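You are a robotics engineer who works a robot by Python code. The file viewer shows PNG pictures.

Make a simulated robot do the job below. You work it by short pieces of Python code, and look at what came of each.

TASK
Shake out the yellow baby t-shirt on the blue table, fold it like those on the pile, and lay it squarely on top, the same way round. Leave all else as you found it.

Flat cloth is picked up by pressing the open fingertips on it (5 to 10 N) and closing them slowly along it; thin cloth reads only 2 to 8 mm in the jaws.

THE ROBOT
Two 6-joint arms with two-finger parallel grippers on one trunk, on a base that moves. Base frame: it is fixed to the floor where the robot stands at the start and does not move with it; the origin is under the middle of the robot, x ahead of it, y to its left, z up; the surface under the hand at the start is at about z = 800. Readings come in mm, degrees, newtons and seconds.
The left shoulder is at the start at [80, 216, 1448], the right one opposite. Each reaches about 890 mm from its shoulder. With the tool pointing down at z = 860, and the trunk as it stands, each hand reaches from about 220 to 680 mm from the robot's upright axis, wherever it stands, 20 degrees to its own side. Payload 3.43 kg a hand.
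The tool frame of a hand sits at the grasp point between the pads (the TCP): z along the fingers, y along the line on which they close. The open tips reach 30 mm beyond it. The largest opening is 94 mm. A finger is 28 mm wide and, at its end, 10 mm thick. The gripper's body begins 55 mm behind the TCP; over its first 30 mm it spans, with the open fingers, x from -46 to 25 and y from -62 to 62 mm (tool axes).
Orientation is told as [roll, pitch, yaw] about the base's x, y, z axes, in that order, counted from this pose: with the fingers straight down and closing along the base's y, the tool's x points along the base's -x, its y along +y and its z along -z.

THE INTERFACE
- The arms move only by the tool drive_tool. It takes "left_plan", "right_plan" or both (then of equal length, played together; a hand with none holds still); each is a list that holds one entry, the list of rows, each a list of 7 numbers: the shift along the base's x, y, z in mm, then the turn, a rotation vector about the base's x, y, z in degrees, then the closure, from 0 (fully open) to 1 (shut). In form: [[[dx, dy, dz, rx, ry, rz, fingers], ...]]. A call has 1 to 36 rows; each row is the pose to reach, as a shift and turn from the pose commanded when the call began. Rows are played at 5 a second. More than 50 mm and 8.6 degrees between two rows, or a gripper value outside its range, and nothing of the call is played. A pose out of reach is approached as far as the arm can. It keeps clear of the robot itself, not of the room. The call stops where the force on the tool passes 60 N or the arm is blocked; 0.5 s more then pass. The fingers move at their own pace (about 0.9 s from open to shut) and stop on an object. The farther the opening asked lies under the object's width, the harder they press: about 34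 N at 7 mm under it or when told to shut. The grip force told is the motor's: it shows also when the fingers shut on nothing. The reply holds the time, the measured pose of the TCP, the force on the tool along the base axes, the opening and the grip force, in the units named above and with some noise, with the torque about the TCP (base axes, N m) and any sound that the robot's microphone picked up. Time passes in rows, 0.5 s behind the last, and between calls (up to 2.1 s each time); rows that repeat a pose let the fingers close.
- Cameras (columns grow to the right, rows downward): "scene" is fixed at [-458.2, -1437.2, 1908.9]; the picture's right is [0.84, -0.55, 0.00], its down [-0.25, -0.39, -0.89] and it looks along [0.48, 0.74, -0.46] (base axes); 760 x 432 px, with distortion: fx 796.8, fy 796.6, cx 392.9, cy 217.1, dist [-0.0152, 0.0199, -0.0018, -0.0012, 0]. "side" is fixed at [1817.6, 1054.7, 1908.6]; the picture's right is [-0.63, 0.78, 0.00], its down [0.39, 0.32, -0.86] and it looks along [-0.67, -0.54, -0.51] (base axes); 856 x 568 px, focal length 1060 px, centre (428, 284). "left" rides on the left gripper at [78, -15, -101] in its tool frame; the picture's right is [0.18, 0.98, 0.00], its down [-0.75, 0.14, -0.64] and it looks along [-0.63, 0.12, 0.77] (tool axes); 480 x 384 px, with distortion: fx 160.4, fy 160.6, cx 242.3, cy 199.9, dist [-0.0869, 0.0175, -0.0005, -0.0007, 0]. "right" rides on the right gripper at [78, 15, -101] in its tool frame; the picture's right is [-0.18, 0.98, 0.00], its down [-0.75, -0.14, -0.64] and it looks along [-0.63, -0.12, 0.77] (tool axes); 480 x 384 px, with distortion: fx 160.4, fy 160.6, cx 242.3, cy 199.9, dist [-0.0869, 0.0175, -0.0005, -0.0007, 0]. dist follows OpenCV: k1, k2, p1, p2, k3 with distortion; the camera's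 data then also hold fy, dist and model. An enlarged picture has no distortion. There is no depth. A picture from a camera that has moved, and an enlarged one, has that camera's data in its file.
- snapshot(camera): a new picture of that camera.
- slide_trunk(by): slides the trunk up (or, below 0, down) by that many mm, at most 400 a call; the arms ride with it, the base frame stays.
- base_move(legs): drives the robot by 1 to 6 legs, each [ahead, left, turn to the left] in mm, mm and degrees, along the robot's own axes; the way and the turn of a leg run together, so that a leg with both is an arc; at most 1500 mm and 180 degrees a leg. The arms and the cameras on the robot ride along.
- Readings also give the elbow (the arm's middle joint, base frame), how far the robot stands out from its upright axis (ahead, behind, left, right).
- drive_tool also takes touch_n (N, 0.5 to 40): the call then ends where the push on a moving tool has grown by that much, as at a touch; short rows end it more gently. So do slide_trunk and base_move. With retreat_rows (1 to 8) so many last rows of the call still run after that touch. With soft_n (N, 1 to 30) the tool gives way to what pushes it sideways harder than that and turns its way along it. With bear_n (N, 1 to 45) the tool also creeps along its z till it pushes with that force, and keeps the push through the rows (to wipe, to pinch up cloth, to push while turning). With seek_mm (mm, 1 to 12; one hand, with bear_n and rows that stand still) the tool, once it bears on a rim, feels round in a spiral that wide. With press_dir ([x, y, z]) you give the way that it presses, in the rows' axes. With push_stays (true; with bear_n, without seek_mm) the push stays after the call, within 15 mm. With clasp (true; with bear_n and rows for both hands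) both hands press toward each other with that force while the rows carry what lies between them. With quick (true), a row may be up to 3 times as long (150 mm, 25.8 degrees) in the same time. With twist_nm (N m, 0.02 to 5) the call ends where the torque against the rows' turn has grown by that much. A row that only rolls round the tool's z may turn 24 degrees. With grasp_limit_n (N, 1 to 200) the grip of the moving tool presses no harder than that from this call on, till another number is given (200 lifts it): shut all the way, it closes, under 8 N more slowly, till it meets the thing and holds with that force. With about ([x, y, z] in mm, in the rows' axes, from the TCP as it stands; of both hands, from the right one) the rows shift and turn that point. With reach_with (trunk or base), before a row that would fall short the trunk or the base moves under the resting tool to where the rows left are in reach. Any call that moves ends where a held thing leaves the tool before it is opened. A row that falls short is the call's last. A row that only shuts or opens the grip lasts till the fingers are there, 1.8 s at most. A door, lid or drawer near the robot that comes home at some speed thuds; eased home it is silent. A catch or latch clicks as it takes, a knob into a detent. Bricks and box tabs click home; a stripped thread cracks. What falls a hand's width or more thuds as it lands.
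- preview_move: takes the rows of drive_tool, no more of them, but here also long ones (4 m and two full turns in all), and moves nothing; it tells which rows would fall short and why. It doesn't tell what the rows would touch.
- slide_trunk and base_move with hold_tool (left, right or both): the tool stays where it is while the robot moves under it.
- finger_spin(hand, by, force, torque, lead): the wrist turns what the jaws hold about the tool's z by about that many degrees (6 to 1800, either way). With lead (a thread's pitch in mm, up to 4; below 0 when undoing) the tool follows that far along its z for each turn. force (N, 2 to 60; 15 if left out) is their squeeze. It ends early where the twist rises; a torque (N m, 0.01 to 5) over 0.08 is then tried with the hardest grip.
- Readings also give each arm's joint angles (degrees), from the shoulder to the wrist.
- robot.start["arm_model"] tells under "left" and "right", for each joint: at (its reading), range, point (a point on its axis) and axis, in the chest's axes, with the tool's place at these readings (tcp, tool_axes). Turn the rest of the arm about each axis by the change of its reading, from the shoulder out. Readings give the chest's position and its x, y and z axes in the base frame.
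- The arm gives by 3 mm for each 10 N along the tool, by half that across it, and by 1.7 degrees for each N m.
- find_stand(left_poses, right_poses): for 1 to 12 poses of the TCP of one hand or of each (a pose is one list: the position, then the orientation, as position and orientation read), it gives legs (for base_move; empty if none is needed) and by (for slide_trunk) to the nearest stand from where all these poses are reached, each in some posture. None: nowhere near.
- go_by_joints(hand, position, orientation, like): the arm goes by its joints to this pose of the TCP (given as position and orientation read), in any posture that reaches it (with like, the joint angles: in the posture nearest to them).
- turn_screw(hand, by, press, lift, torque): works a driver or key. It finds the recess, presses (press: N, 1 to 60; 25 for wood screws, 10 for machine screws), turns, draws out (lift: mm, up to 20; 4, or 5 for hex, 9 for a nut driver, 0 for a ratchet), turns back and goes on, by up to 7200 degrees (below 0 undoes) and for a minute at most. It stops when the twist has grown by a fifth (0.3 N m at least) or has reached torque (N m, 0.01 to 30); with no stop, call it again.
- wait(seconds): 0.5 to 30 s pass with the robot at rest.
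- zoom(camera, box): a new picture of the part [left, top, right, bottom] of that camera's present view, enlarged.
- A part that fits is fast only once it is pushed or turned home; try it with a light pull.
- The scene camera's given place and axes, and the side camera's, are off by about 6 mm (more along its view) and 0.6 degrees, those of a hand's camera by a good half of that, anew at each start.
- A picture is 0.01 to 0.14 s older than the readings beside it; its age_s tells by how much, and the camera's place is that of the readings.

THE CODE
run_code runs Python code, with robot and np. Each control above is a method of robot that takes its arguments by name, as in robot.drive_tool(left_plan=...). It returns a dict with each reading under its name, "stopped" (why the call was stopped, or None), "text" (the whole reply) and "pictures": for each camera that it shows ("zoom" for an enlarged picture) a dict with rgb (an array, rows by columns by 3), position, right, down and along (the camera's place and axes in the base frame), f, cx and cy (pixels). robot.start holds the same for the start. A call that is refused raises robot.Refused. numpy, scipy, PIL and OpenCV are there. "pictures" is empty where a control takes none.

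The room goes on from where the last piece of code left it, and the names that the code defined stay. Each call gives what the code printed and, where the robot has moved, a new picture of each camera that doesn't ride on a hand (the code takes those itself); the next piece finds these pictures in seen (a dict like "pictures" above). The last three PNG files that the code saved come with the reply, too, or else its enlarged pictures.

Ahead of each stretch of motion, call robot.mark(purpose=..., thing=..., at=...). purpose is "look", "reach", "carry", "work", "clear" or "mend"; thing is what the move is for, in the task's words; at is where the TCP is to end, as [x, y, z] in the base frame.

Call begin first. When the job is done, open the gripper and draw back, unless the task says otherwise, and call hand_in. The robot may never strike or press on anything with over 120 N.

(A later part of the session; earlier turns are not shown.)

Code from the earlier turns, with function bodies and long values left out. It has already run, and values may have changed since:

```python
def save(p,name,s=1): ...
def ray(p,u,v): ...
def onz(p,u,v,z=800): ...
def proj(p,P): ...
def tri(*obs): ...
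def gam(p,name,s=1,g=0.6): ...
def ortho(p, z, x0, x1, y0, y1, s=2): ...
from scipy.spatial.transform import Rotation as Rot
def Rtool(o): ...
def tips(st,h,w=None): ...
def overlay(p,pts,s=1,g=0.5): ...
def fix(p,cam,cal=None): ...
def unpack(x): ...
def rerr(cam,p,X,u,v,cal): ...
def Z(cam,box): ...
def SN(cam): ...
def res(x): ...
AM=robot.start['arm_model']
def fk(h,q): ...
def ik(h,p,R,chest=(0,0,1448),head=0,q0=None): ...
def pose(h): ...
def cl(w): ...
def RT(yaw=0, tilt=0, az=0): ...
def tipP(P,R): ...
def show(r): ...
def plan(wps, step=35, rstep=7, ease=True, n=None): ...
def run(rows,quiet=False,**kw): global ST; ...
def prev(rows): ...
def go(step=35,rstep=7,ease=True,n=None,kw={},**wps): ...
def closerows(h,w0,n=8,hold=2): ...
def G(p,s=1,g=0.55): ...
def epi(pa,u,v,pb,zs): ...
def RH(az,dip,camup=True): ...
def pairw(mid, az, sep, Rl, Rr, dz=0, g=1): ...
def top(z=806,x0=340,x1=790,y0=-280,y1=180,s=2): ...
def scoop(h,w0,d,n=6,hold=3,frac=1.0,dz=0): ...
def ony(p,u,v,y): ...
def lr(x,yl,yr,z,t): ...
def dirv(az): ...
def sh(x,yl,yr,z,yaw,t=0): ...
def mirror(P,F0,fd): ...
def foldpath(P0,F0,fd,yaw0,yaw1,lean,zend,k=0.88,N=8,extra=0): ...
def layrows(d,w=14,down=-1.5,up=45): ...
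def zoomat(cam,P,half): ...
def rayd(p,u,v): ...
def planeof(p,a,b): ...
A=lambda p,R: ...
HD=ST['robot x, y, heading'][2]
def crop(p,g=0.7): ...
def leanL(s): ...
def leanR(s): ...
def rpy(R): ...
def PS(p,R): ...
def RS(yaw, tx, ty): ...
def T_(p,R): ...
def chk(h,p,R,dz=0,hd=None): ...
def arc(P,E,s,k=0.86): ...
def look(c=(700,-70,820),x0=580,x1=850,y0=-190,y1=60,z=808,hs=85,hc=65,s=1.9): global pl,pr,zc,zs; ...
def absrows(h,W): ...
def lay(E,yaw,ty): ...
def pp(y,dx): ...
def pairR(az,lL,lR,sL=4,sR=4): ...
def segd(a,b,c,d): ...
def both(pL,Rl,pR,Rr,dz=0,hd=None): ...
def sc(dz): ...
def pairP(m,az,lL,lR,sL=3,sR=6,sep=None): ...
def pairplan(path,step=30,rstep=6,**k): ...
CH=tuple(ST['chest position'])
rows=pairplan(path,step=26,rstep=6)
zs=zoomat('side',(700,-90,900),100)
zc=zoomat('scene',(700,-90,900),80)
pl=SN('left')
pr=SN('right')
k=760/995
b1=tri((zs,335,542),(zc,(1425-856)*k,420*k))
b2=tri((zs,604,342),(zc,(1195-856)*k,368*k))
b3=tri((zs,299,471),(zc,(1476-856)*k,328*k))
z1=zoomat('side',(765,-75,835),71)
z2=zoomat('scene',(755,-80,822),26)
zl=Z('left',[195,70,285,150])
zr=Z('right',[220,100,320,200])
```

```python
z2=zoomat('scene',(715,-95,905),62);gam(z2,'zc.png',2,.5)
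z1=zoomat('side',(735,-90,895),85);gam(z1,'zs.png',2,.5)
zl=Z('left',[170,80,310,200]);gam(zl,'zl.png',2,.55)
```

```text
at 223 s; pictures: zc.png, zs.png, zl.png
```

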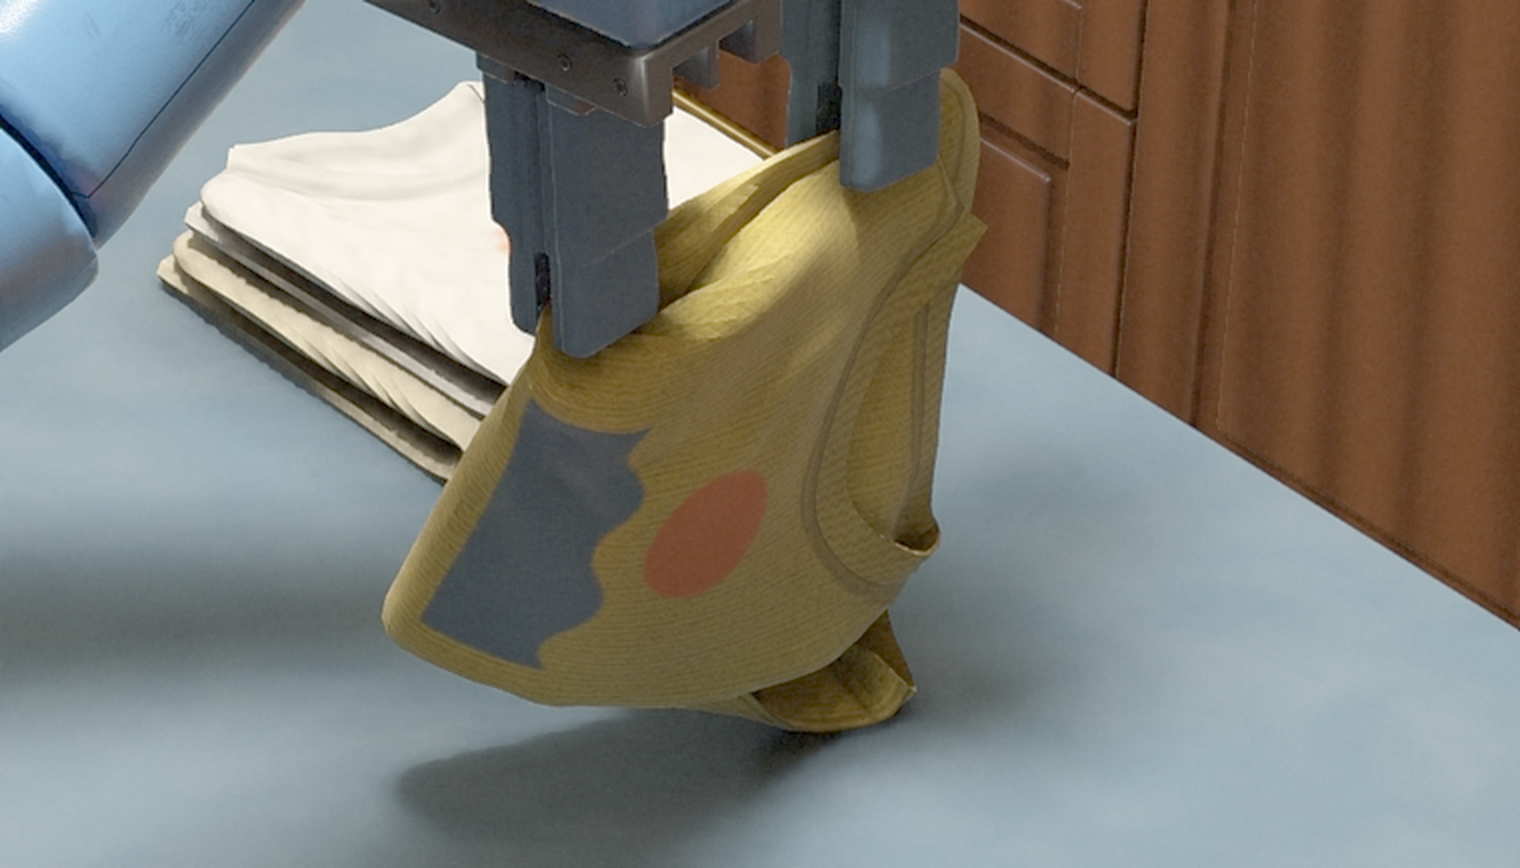

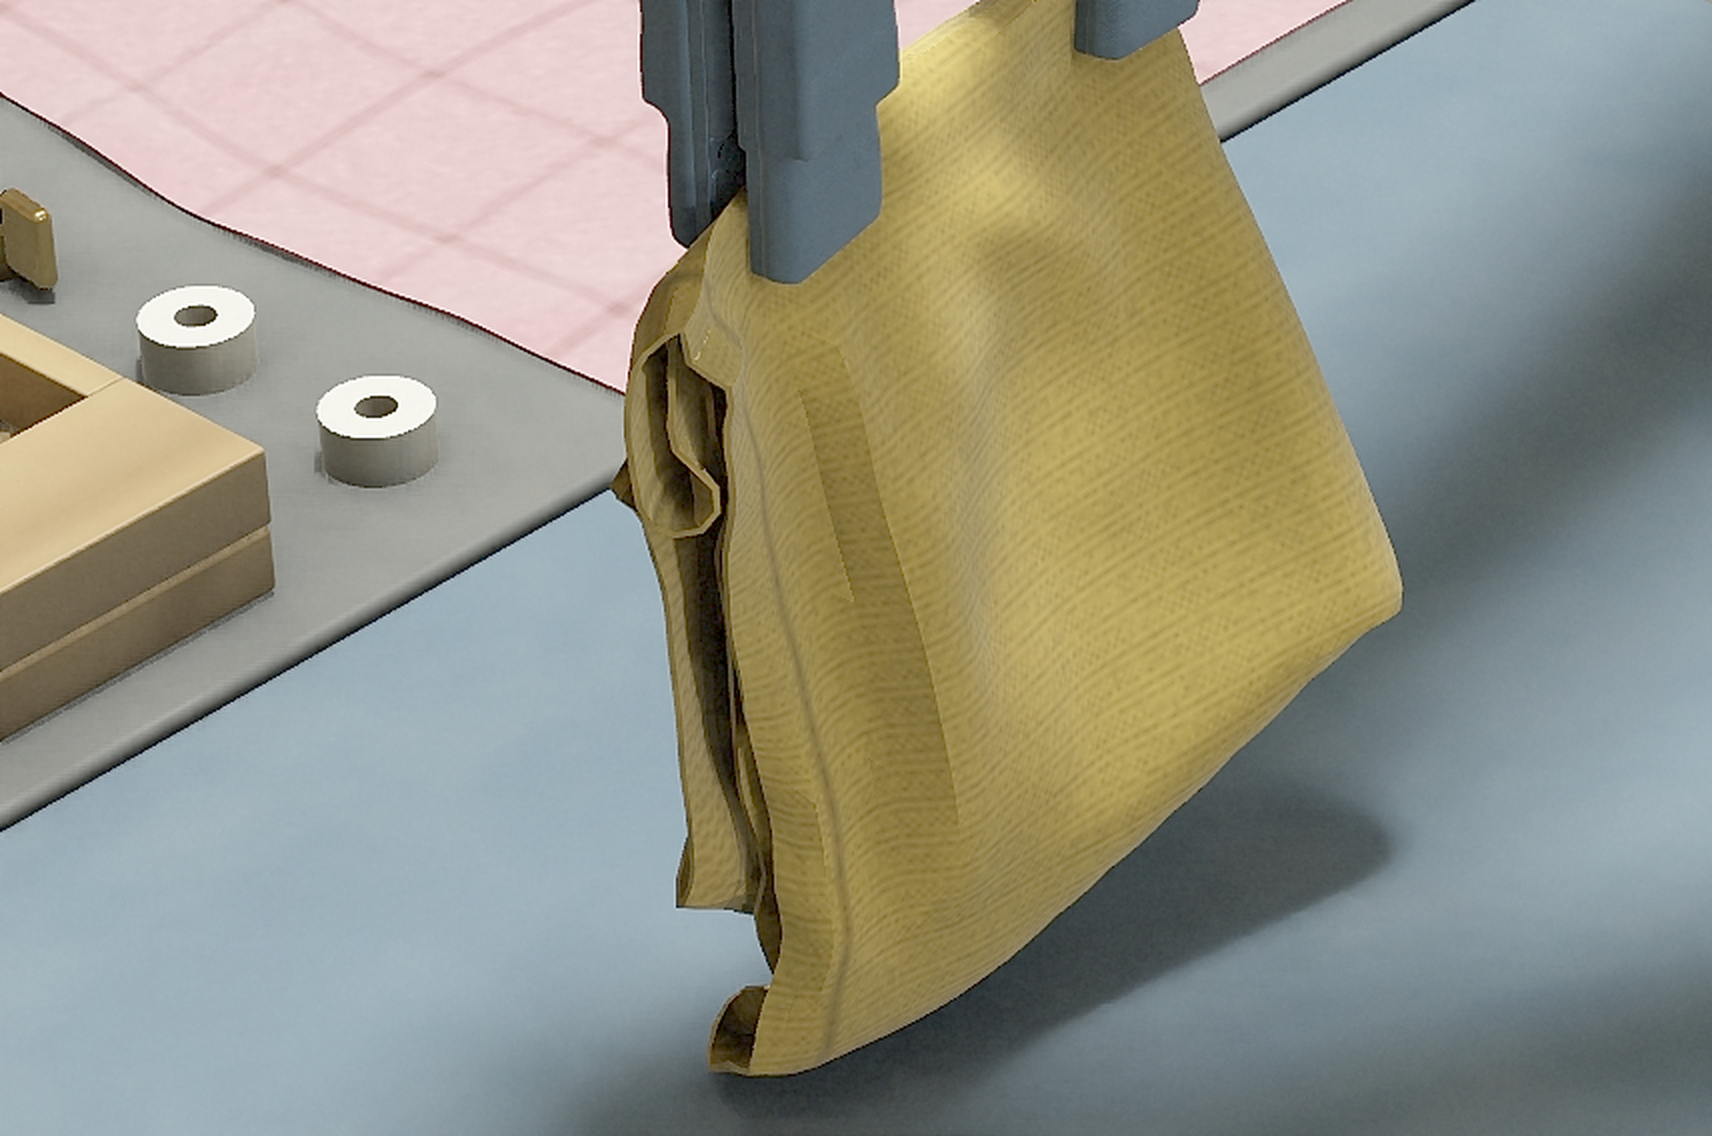

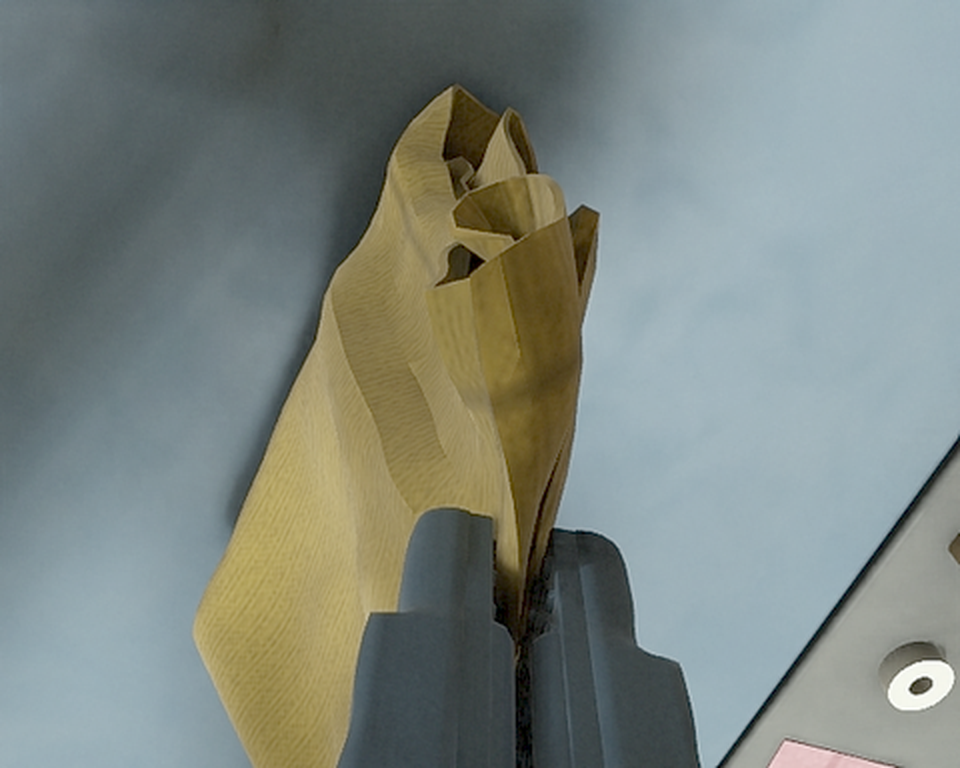

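```python
H=lambda p,u,v:(p,u/2,v/2)
print('Rcollar',tri(H(z1,612,487),H(z2,987,228),H(zl,598,212)))
print('Lcollar',tri(H(z1,678,906),H(z2,930,552),H(zl,509,107)))
print('hemL',tri(H(z1,715,1068),H(z2,915,690),H(zl,457,85)))
print('hemL2',tri(H(z1,750,1074),H(zl,457,85)))
print('hemR',tri(H(z1,680,335),H(zl,470,279)))
print('foldL',tri(H(z1,1402,600),H(z2,384,620),H(zl,195,635)))
print('tips',[ (pose(h)[0]+29.5*pose(h)[1][:,2]).round() for h in ('left','right')])
```

```text
Rcollar (array([792.2, -90.5, 940.1]), [0.6, 0.4, 0.5])
Lcollar (array([786. , -86.8, 845.3]), [3.1, 2.5, 2.6])
hemL (array([782.3, -83.1, 805.3]), [5.8, 5.2, 7.3])
hemL2 (array([783.8, -75.2, 814.7]), [0.2, 0.2])
hemR (array([789.3, -71.7, 978.7]), [1.1, 1.1])
foldL (array([634.8, -45.7, 853.2]), [2.2, 1.5, 2.1])
tips [array([746., -92., 971.]), array([ 646., -107.,  964.])]
at 223 s; pictures: none, as the robot has not moved
```

```python
path=[([708,-86,990],22,17,16),([735,-55,1012],40,27,27),([780,-8,1022],59,35,35),([840,58,1022],78,42,42),([897,113,1013],92,47,47)]
rows=pairplan(path,step=26,rstep=6)
txt=robot.preview_move(**{h+'_plan':[np.round(v,3).tolist()] for h,v in rows.items()})['text'];print(len(rows['left']),txt)
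def look2(c,hs=100,hc=80):
    global pl,pr,zc,zs
    zs=zoomat('side',c,hs);zc=zoomat('scene',c,hc)
    gam(zs,'zs.png',1,.65);gam(zc,'zc.png',1,.55)
    pl=SN('left');pr=SN('right')
    save({'rgb':np.hstack([G(pl,2,0.7),G(pr,2,0.6)])},'lr.png')
if txt.startswith('every row'):
    robot.mark(purpose='carry',thing='folded yellow baby t-shirt onto the pile',at=[730,166,868])
    r=run(rows)
    look2((860,120,915),115,80)
```

```text
19 every row is in reach
stopped: None t 227.2
left [ 873.   163.3 1034.2] [47.1, -2.1, -88.4] tip [ 894.6  163.2 1014.1] F [-1.2, 0.2, -0.7] w 6.3 g 11.4 q [12.0, 16.0, 0.0, 105.0, -6.0, -74.0, -80.0]
right [ 877.3   58.3 1033.7] [-46.9, -3.9, 98.3] tip [ 898.4   62.8 1013.6] F [-0.2, 3.4, 2.3] w 3.8 g 33.4 q [-40.0, 48.0, 0.0, 51.0, -8.0, -52.0, -74.0]
chest [152.7, 45.9, 1378.7] [152.2, 49.3, -19.9] []
at 228 s; pictures: scene, side, zs.png, zc.png, lr.png
```

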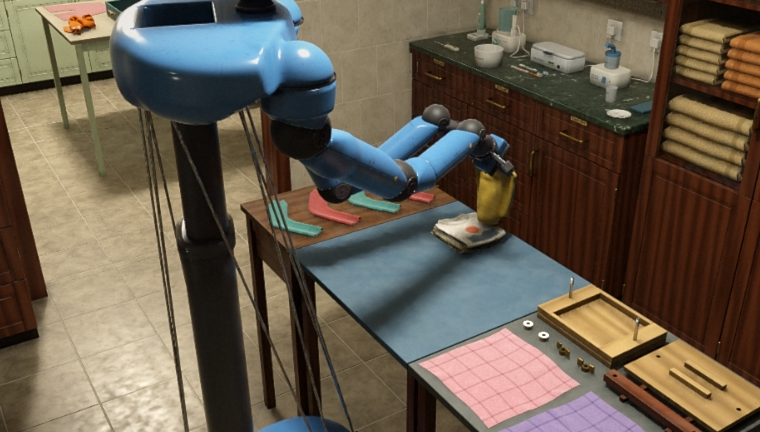

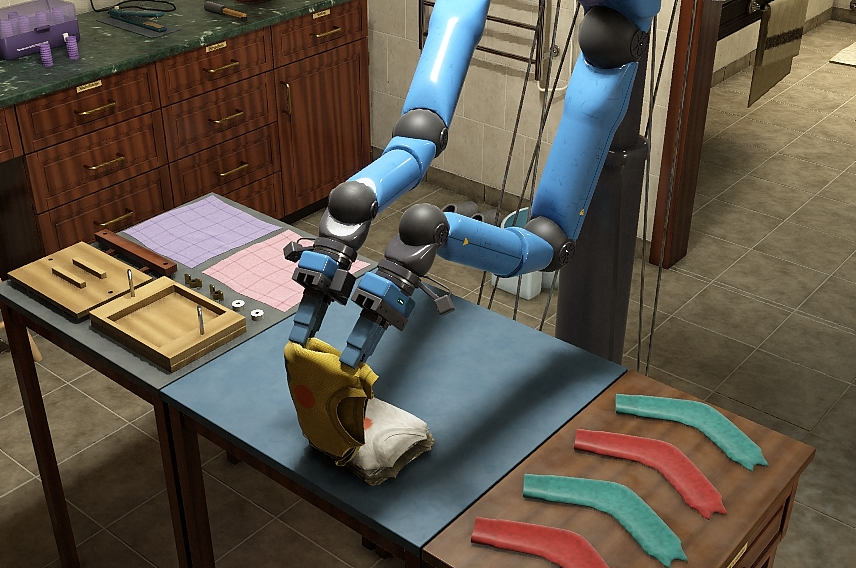

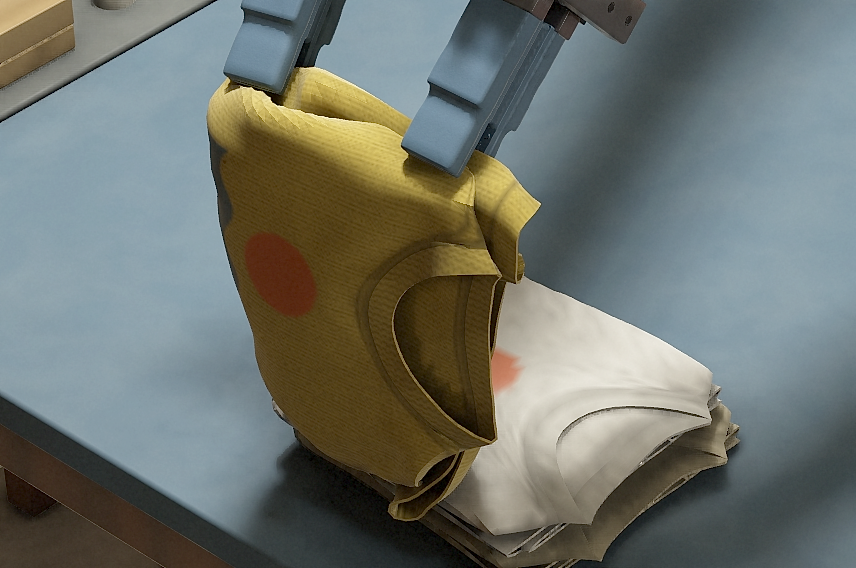

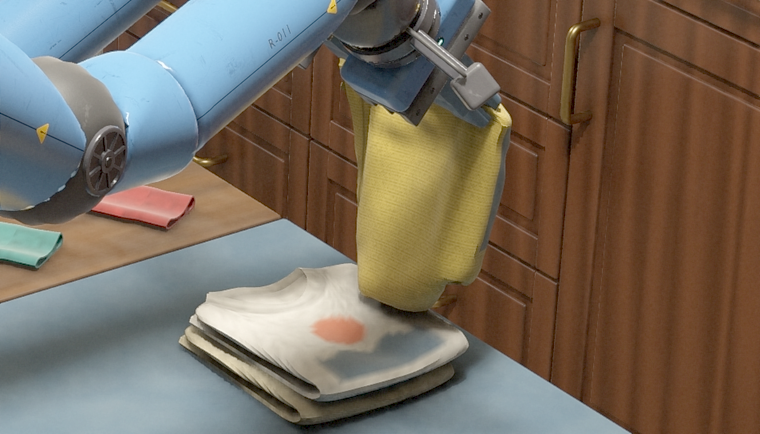

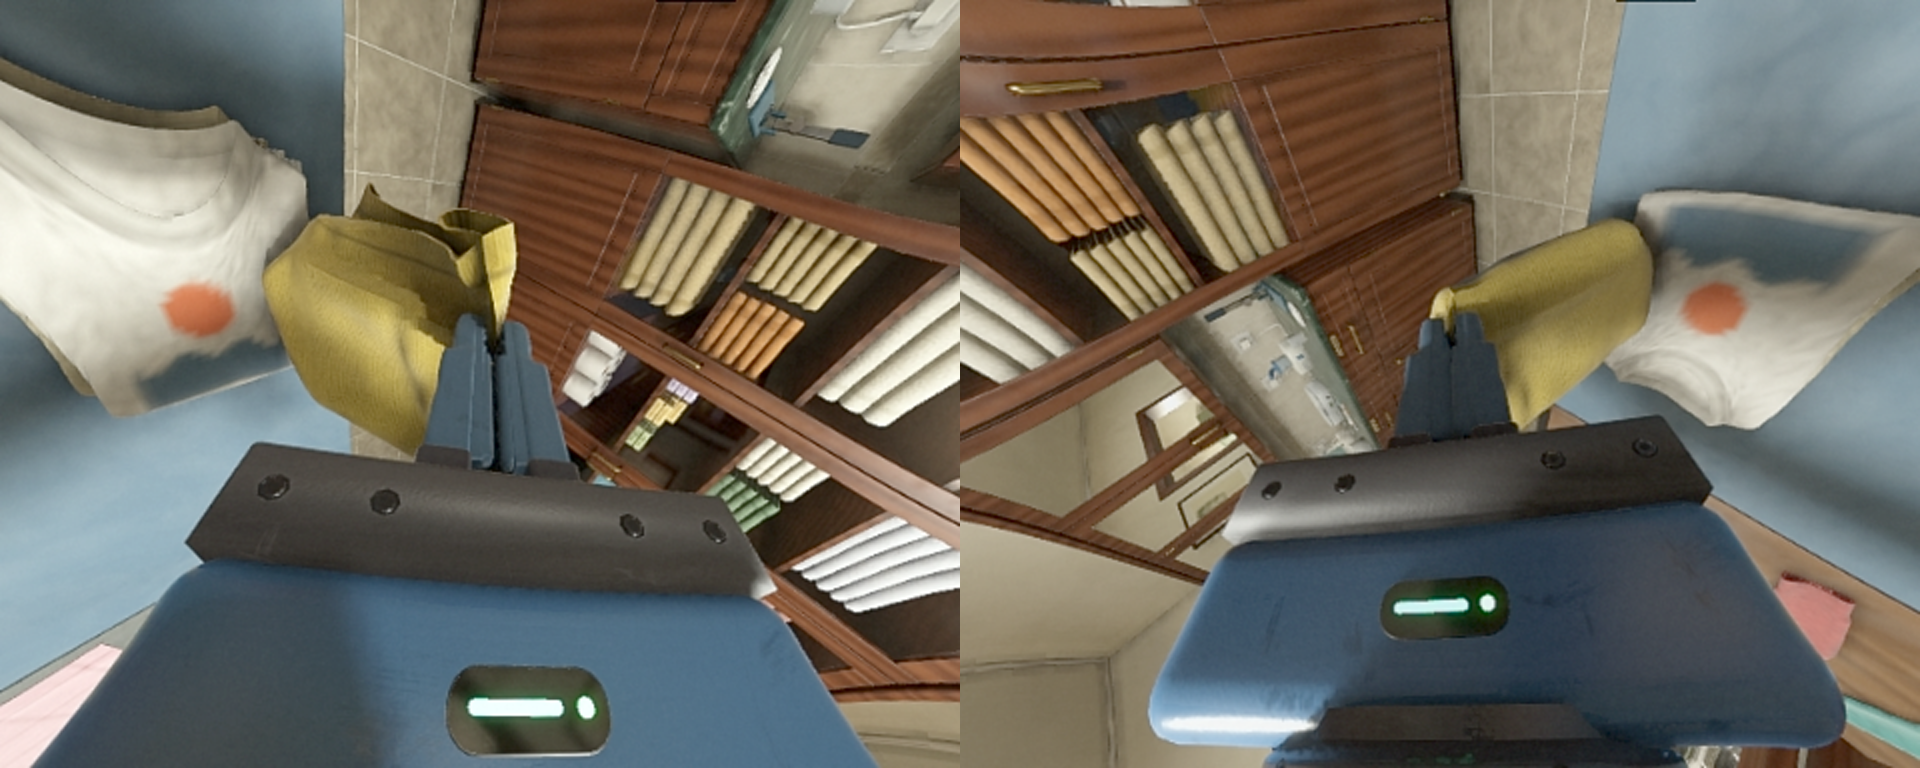

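```python
z1=zoomat('side',(895,130,900),80);z2=zoomat('scene',(880,110,900),55)
zl=Z('left',[100,70,290,240]);zr=Z('right',[220,80,400,230])
gam(z1,'zs.png',1,.5);gam(z2,'zc.png',1,.5)
save({'rgb':np.hstack([G(zl,2,.55),G(zr,2,.55)])},'lr.png');print(zl['rgb'].shape,zr['rgb'].shape)
```

```text
(384, 480, 3) (384, 480, 3)
at 228 s; pictures: zs.png, zc.png, lr.png
```

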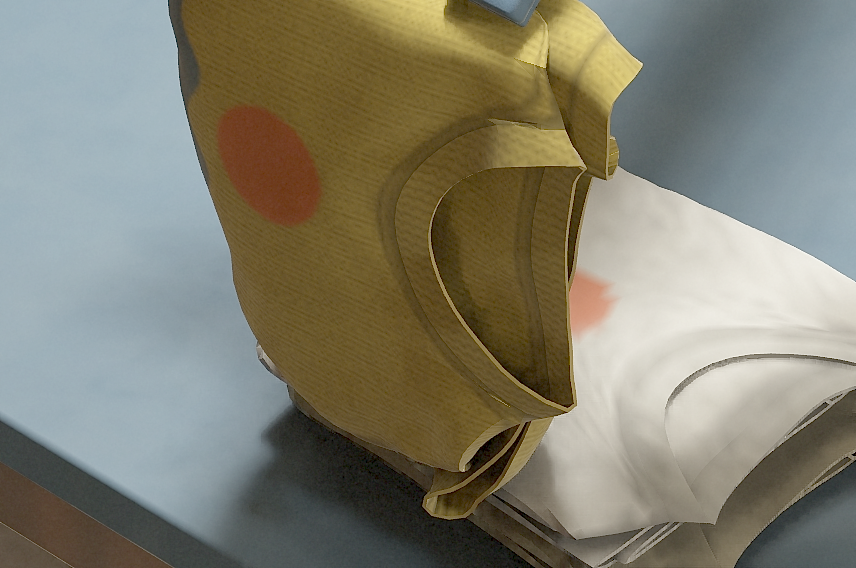

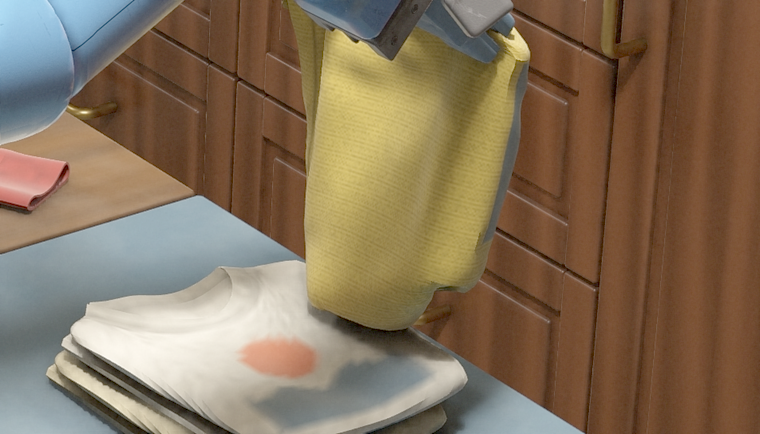

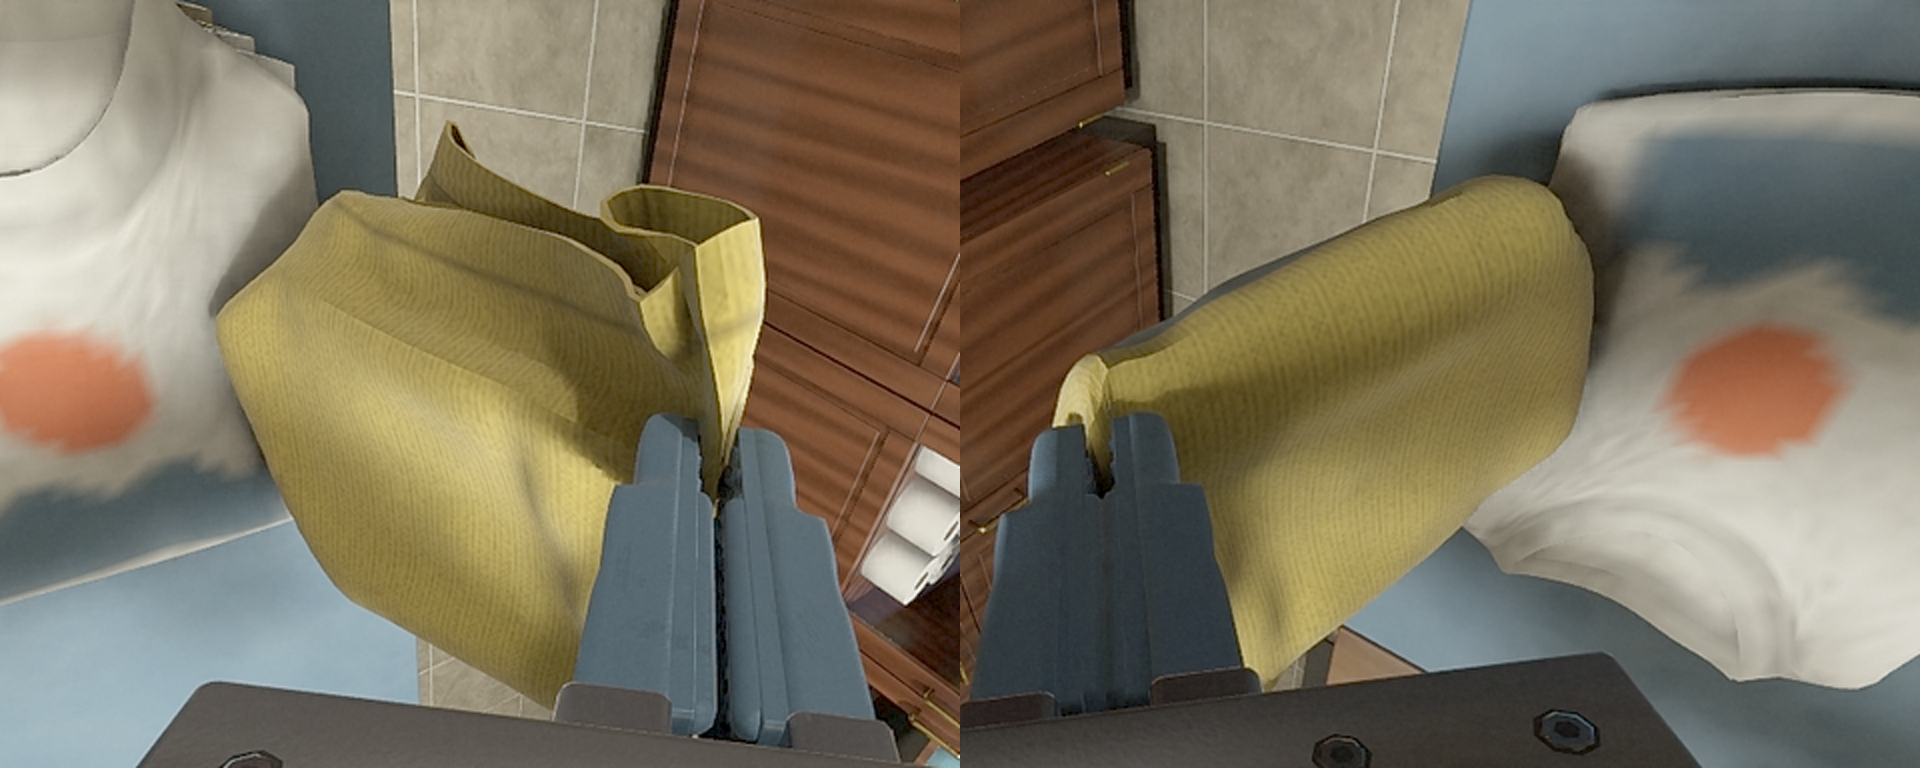

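```python
print('Lcollar',tri((z1,572,409),H(zl,451,122)))
print('Rcollar',tri((z1,584,168),H(zl,755,205)))
print('hemR',tri((z1,641,65),H(zl,698,244)))
print('hemL',tri((z1,535,450),H(zl,345,191)),tri((z1,470,515),H(zl,345,191)))
print('fold',tri((z2,470,288),H(zr,1540-960,185)),tri((z2,470,288),H(zl,350,600)))
print('lobe',tri((z2,315,308),H(zl,218,320)),tri((z2,385,330),H(zl,240,400)),tri((z2,385,330),H(zr,1592-960,300)),tri((z2,315,308),H(zr,1572-960,430)))
for P in ([895,120,836],[880,120,836],[895,60,836],[895,180,836]): print(P,proj(z2,[P]).round(),proj(z1,[P]).round())
z3=zoomat('side',(900,150,855),45);gam(z3,'zs.png',2,.45)
z4=zoomat('scene',(885,110,860),32);gam(z4,'zc.png',2,.45)
```

```text
Lcollar (array([907.1, 200.4, 894.9]), [0.8, 0.8])
Rcollar (array([913.1, 212. , 993.3]), [1.1, 1.1])
hemR (array([ 881.6,  208.2, 1008.6]), [0.8, 0.8])
hemL (array([894.8, 172.7, 857.1]), [0.8, 0.8]) (array([908.3, 162.1, 832.3]), [4.9, 4.9])
fold (array([877.7,  41.6, 890.1]), [3.3, 3.3]) (array([872.7,  37.8, 889. ]), [5.8, 5.8])
lobe (array([857.9, 131.8, 844.5]), [1.1, 1.1]) (array([867.2,  97.4, 840.5]), [8.6, 8.6]) (array([865.7,  85.4, 850.7]), [0.8, 0.8]) (array([857.8, 130.5, 845.7]), [0.2, 0.2])
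[895, 120, 836] [[383. 314.]] [[413. 435.]]
[880, 120, 836] [[361. 321.]] [[446. 411.]]
[895, 60, 836] [[459. 360.]] [[275. 359.]]
[895, 180, 836] [[310. 269.]] [[557. 515.]]
at 228 s; pictures: zs.png, zc.png
```

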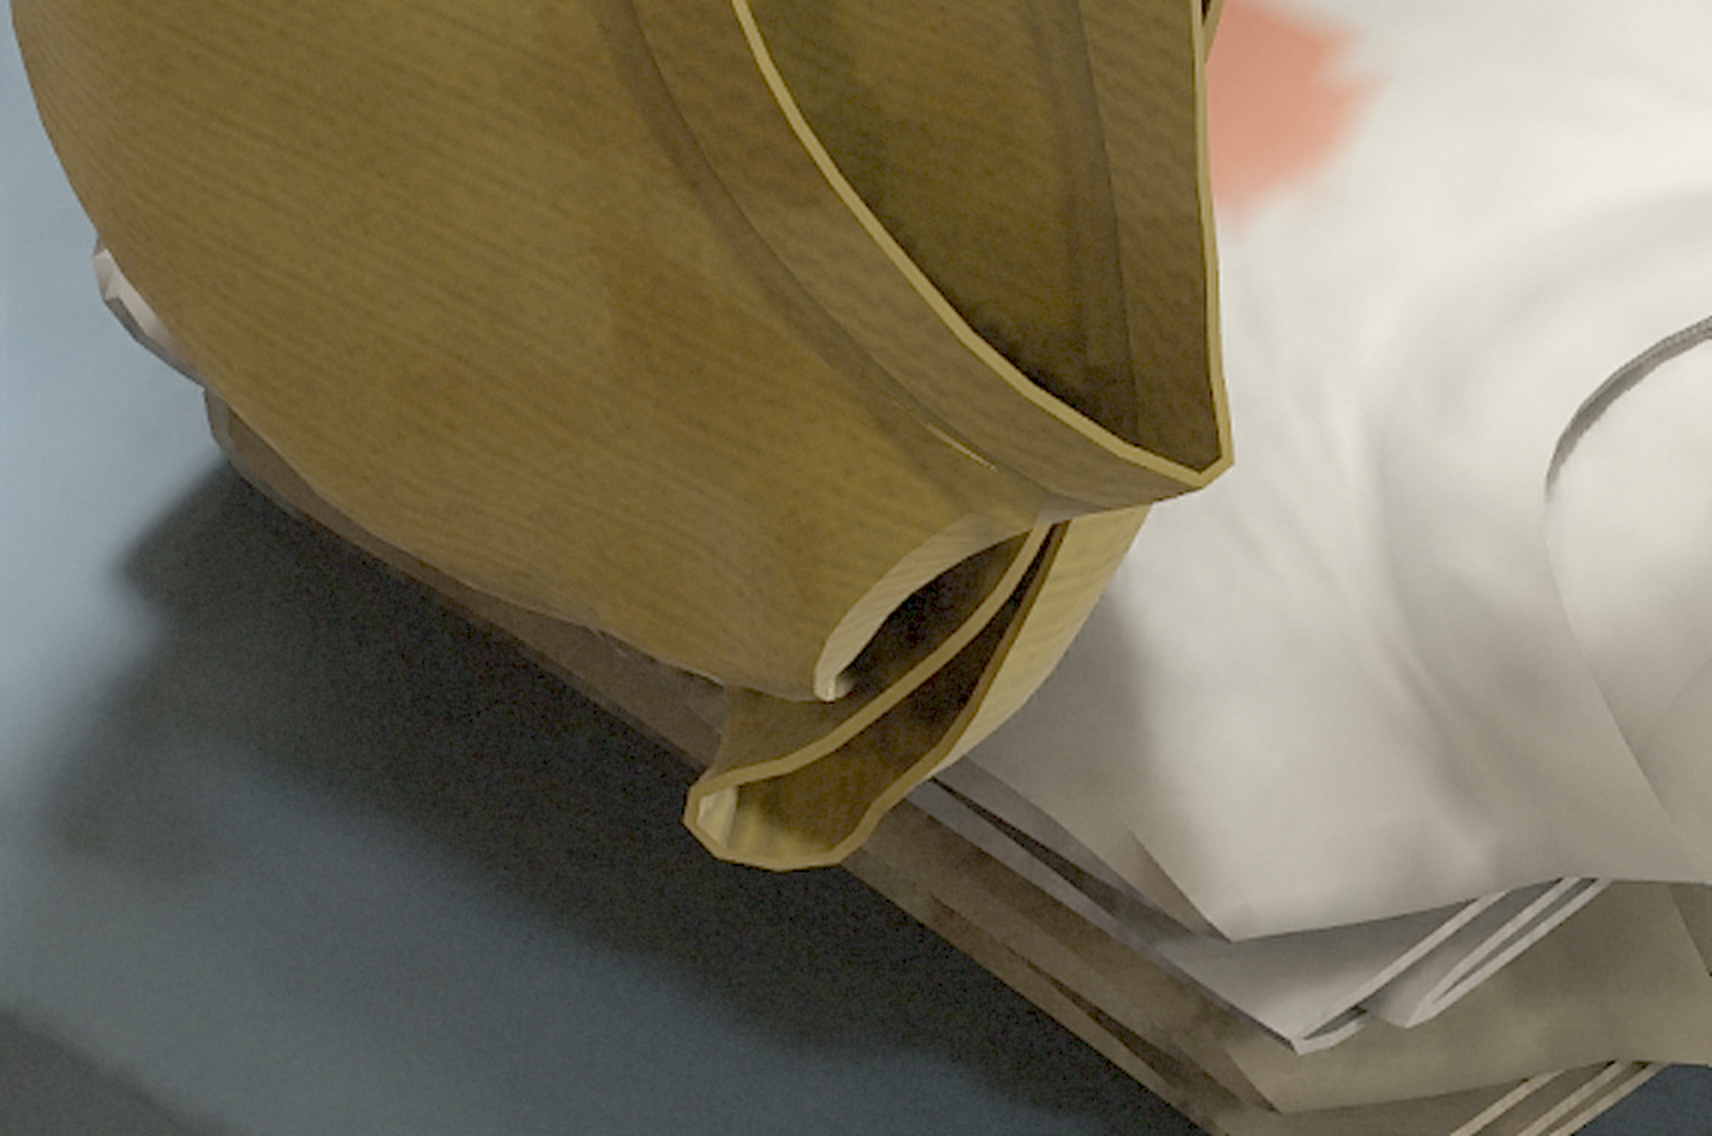

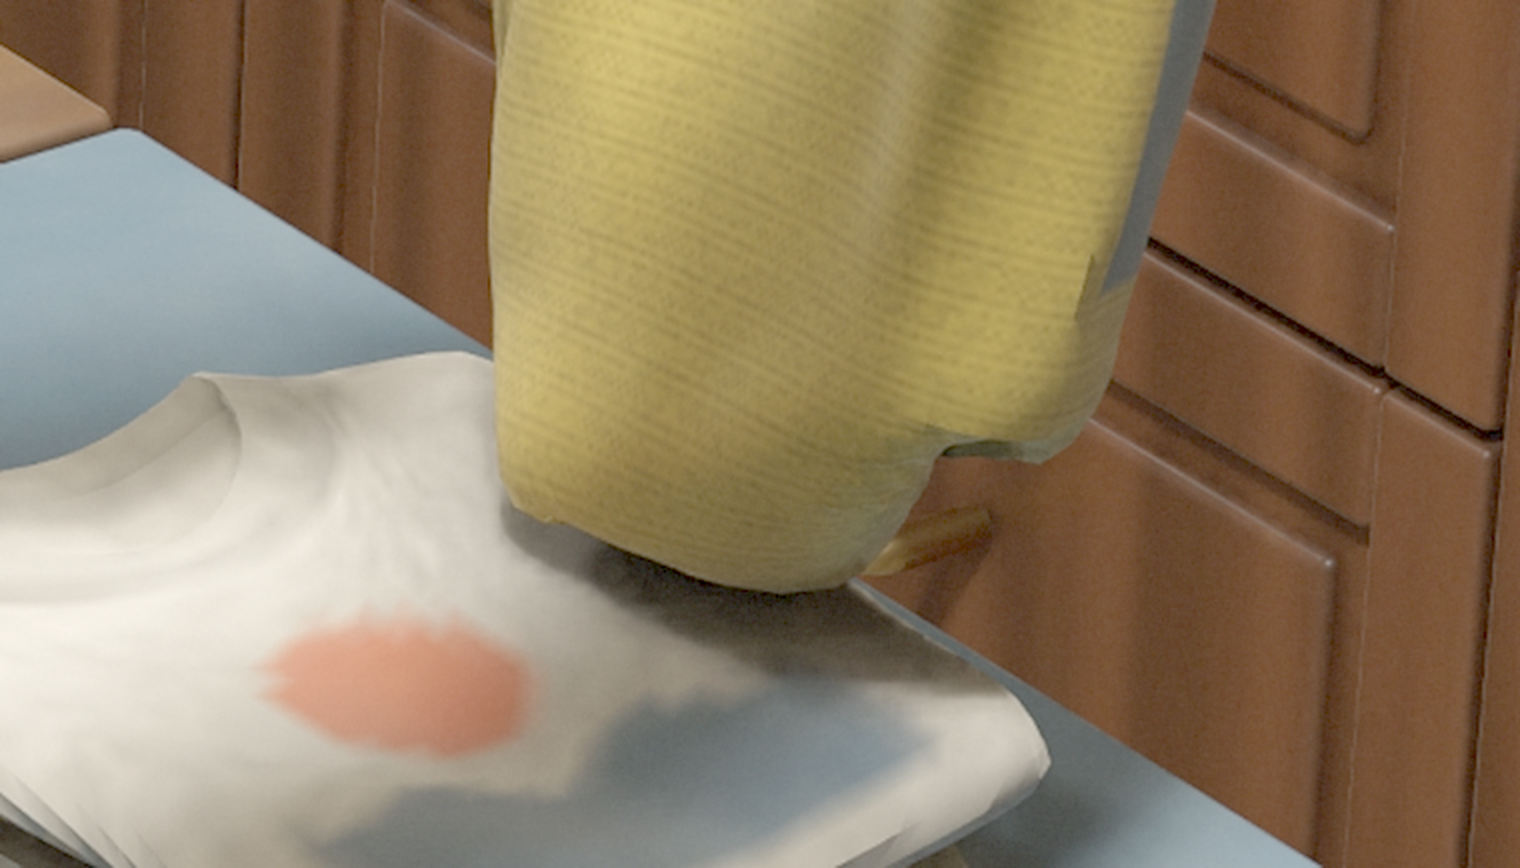

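```python
def pairQ(m,az,lL,lR,sL=3,sR=6,sep=105,yL=0,yR=0):
    u=dirv(az);f=dirv(az-90);out=[]
    for yaw,l,s in ((az-180+yL,lL,-sL),(az+yR,lR,sR)):
        R=RT(yaw,0,0)
        R=Rot.from_rotvec(f*s,degrees=True).as_matrix()@R
        R=Rot.from_rotvec(-u*l,degrees=True).as_matrix()@R
        out.append(R)
    m=np.array(m,float)
    return m+u*sep/2,out[0],m-u*sep/2,out[1]
def ik2(h,p,R,ch,hd):
    best=None
    for j7 in (-120,0,120):
        q0=np.array(AM[h]['at'],float);q0[6]=j7
        s=ik(h,p,R,chest=ch,head=hd,q0=q0)
        if best is None or s[1]<best[1]-0.05: best=s
        if best[1]<0.1: break
    return best
def both(pL,Rl,pR,Rr,cz=None,hd=None):
    ch=(CH[0],CH[1],CH[2] if cz is None else cz);hd=HD if hd is None else hd
    qL,eL_,elL=ik2('left',T_(pL,Rl),Rl,ch,hd);qR,eR_,elR=ik2('right',T_(pR,Rr),Rr,ch,hd)
    wL=np.array(pL)-235*Rl[:,2];wR=np.array(pR)-235*Rr[:,2]
    print(np.round(pL),np.round(pR),'L',qL[[3,4,5,6]],eL_,'R',qR[[3,4,5,6]],eR_,'clear',round(min(segd(elL,wL,elR,wR),segd(elL,wL,wR,wR+120*Rr[:,2]),segd(elR,wR,wL,wL+120*Rl[:,2]))))
print(AM['left']['range'])
for hd,cz in ((-5,1280),(-8,1300)):
    print('left far',hd,cz)
    for w in [([822,35,1010],0,15,-15),([822,45,988],0,18,-14),([822,130,935],0,24,-8),([822,192,852],0,30,-2)]:
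        both(*pairQ(*w,sL=-2,sR=14,yL=18,yR=-15),cz=cz,hd=hd)
for hd,cz in ((28,1300),(32,1280)):
    print('right far',hd,cz)
    for w in [([822,35,1010],180,-10,10),([822,45,988],180,-12,8),([822,130,935],180,-22,-4),([822,192,852],180,-32,-12)]:
        both(*pairQ(*w,sL=10,sR=0),cz=cz,hd=hd)
```

```text
[[-107.0, 107.0], [-66.0, 124.0], [0.0, 0.0], [2.0, 147.0], [-164.0, 164.0], [-115.0, 115.0], [-172.0, 172.0]]
left far -5 1280
[ 874.   35. 1010.] [ 770.   35. 1010.] L [  55.   15. -109. -142.] 0.0 R [  93.   11. -115.   40.] 3.1 clear 137
[874.  45. 988.] [770.  45. 988.] L [  57.   18. -107. -143.] 0.0 R [  91.    9. -113.   40.] 0.0 clear 142
[874. 130. 935.] [770. 130. 935.] L [  59.   25. -104. -152.] 0.0 R [  76.    0. -103.   45.] 0.0 clear 126
[874. 192. 852.] [770. 192. 852.] L [  44.   30.  -94. -165.] 0.0 R [ 50.  -7. -86.  51.] 0.0 clear 111
left far -8 1300
[ 874.   35. 1010.] [ 770.   35. 1010.] L [  60.   15. -110. -142.] 0.0 R [  89.   11. -112.   39.] 0.0 clear 136
[874.  45. 988.] [770.  45. 988.] L [  61.   18. -107. -143.] 0.0 R [  87.    9. -109.   39.] 0.0 clear 141
[874. 130. 935.] [770. 130. 935.] L [  61.   25. -104. -152.] 0.0 R [ 71.   0. -98.  45.] 0.0 clear 125
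[874. 192. 852.] [770. 192. 852.] L [  46.   30.  -93. -166.] 0.0 R [ 40.  -7. -79.  51.] 0.0 clear 109
right far 28 1300
[ 770.   35. 1010.] [ 874.   35. 1010.] L [  53.    6. -100.   21.] 0.0 R [  85.   14. -115. -162.] 40.0 clear 90
[770.  45. 988.] [874.  45. 988.] L [ 54.   9. -98.  20.] 0.0 R [  82.   10. -115. -163.] 30.2 clear 93
[770. 130. 935.] [874. 130. 935.] L [ 59.  21. -95.  11.] 0.0 R [  63.   -4. -113. -157.] 0.0 clear 111
[770. 192. 852.] [874. 192. 852.] L [ 44.  32. -83.  -3.] 0.0 R [  12.  -10.  -84. -146.] 1.7 clear 150
right far 32 1280
[ 770.   35. 1010.] [ 874.   35. 1010.] L [ 46.   6. -98.  20.] 0.0 R [  92.   15. -115. -162.] 54.8 clear 86
[770.  45. 988.] [874.  45. 988.] L [ 48.   9. -97.  19.] 0.0 R [  89.   11. -115. -163.] 45.8 clear 88
[770. 130. 935.] [874. 130. 935.] L [ 54.  21. -94.  11.] 0.0 R [  69.   -4. -115. -158.] 12.3 clear 104
[770. 192. 852.] [874. 192. 852.] L [ 39.  33. -82.  -3.] 0.0 R [  39.  -10. -100. -149.] 0.0 clear 138
at 228 s; pictures: none, as the robot has not moved
```

```python
pathM=[([885,108,1050],90,45,45),([815,70,1058],70,40,40),([725,45,1045],48,34,34),([665,30,1000],32,26,26),([650,5,968],24,18,16),([644,-40,928],16,8,6),([641,-92,880],8,-2,-4),([640,-138,822],2,-8,-10)]
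for cz in (1379,):
    for w in pathM: both(*pairP(*w,sR=8),cz=cz)
rows=pairplan([(*w,3,8) for w in pathM[:4]],step=28,rstep=6)
txt=robot.preview_move(**{h+'_plan':[np.round(v,3).tolist()] for h,v in rows.items()})['text'];print(len(rows['left']),txt)
```

```text
[ 885.  159. 1050.] [ 885.   57. 1050.] L [110.  -4. -83. -83.] 0.0 R [ 60.  -5. -62. -75.] 0.0 clear 145
[ 832.  118. 1058.] [ 798.   22. 1058.] L [117.  10. -95. -98.] 0.0 R [ 83. -19. -84. -55.] 0.0 clear 143
[ 759.   83. 1045.] [ 691.    7. 1045.] L [ 123.   21. -107. -112.] 0.0 R [  97.  -29. -103.  -34.] 0.0 clear 129
[ 708.   57. 1000.] [ 622.    3. 1000.] L [ 120.   22. -112. -123.] 0.0 R [ 101.  -28. -112.  -16.] 0.0 clear 112
[696.  26. 968.] [604. -16. 968.] L [ 113.   16. -114. -128.] 0.0 R [ 103.  -18. -114.   -7.] 0.0 clear 110
[693. -26. 928.] [595. -54. 928.] L [  99.    8. -113. -130.] 0.0 R [ 103.   -7. -111.   -2.] 0.0 clear 108
[691. -85. 880.] [591. -99. 880.] L [  78.    1. -108. -132.] 0.0 R [ 101.    4. -104.    0.] 0.0 clear 108
[ 691. -136.  822.] [ 589. -140.  822.] L [  50.   -3.  -94. -132.] 0.0 R [ 93.  10. -94.  -2.] 0.0 clear 113
13 every row is in reach
at 228 s; pictures: scene, side
```

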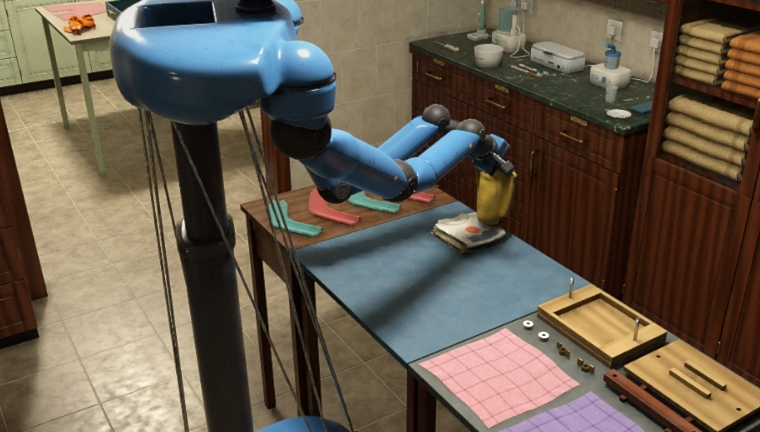

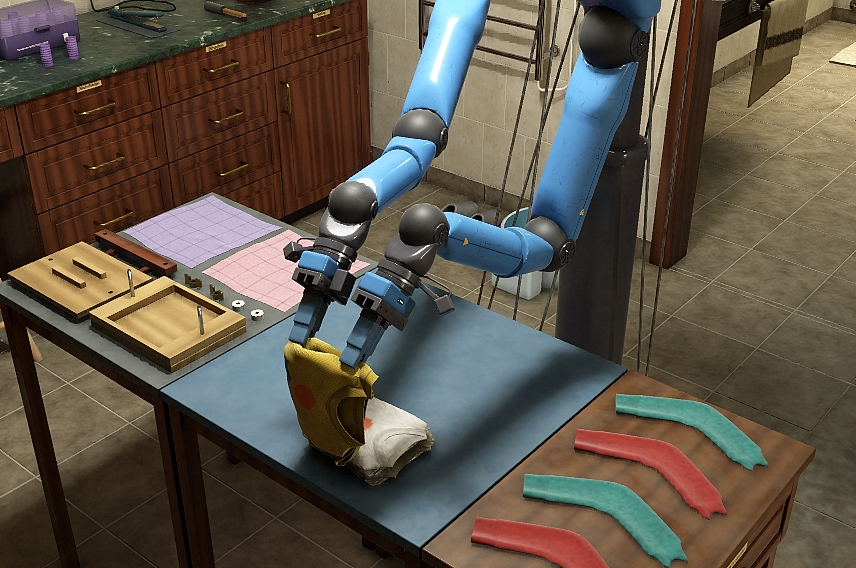

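```python
robot.mark(purpose='mend',thing='yellow baby t-shirt: back to the table, to refold the side flap that fell open',at=[691,-132,851])
r=run(rows)
look2((680,40,900),115,85)
```

```text
stopped: None t 231.1
left [ 702.4   68.9 1026.2] [26.0, -2.7, -147.1] tip [708.4  57.4 999.7] F [-2.1, 0.7, 0.7] w 6.1 g 10.8 q [8.0, 11.0, 0.0, 120.0, 22.0, -112.0, -123.0]
right [ 611.6   11.7 1026.2] [-26.4, -7.2, 37.9] tip [ 622.3    3.4 1000. ] F [1.8, -0.8, 0.4] w 3.8 g 34.5 q [-53.0, 23.0, 0.0, 101.0, -28.0, -112.0, -16.0]
chest [152.8, 46.0, 1378.8] [152.2, 49.3, -19.9] []
at 232 s; pictures: scene, side, zs.png, zc.png, lr.png
```

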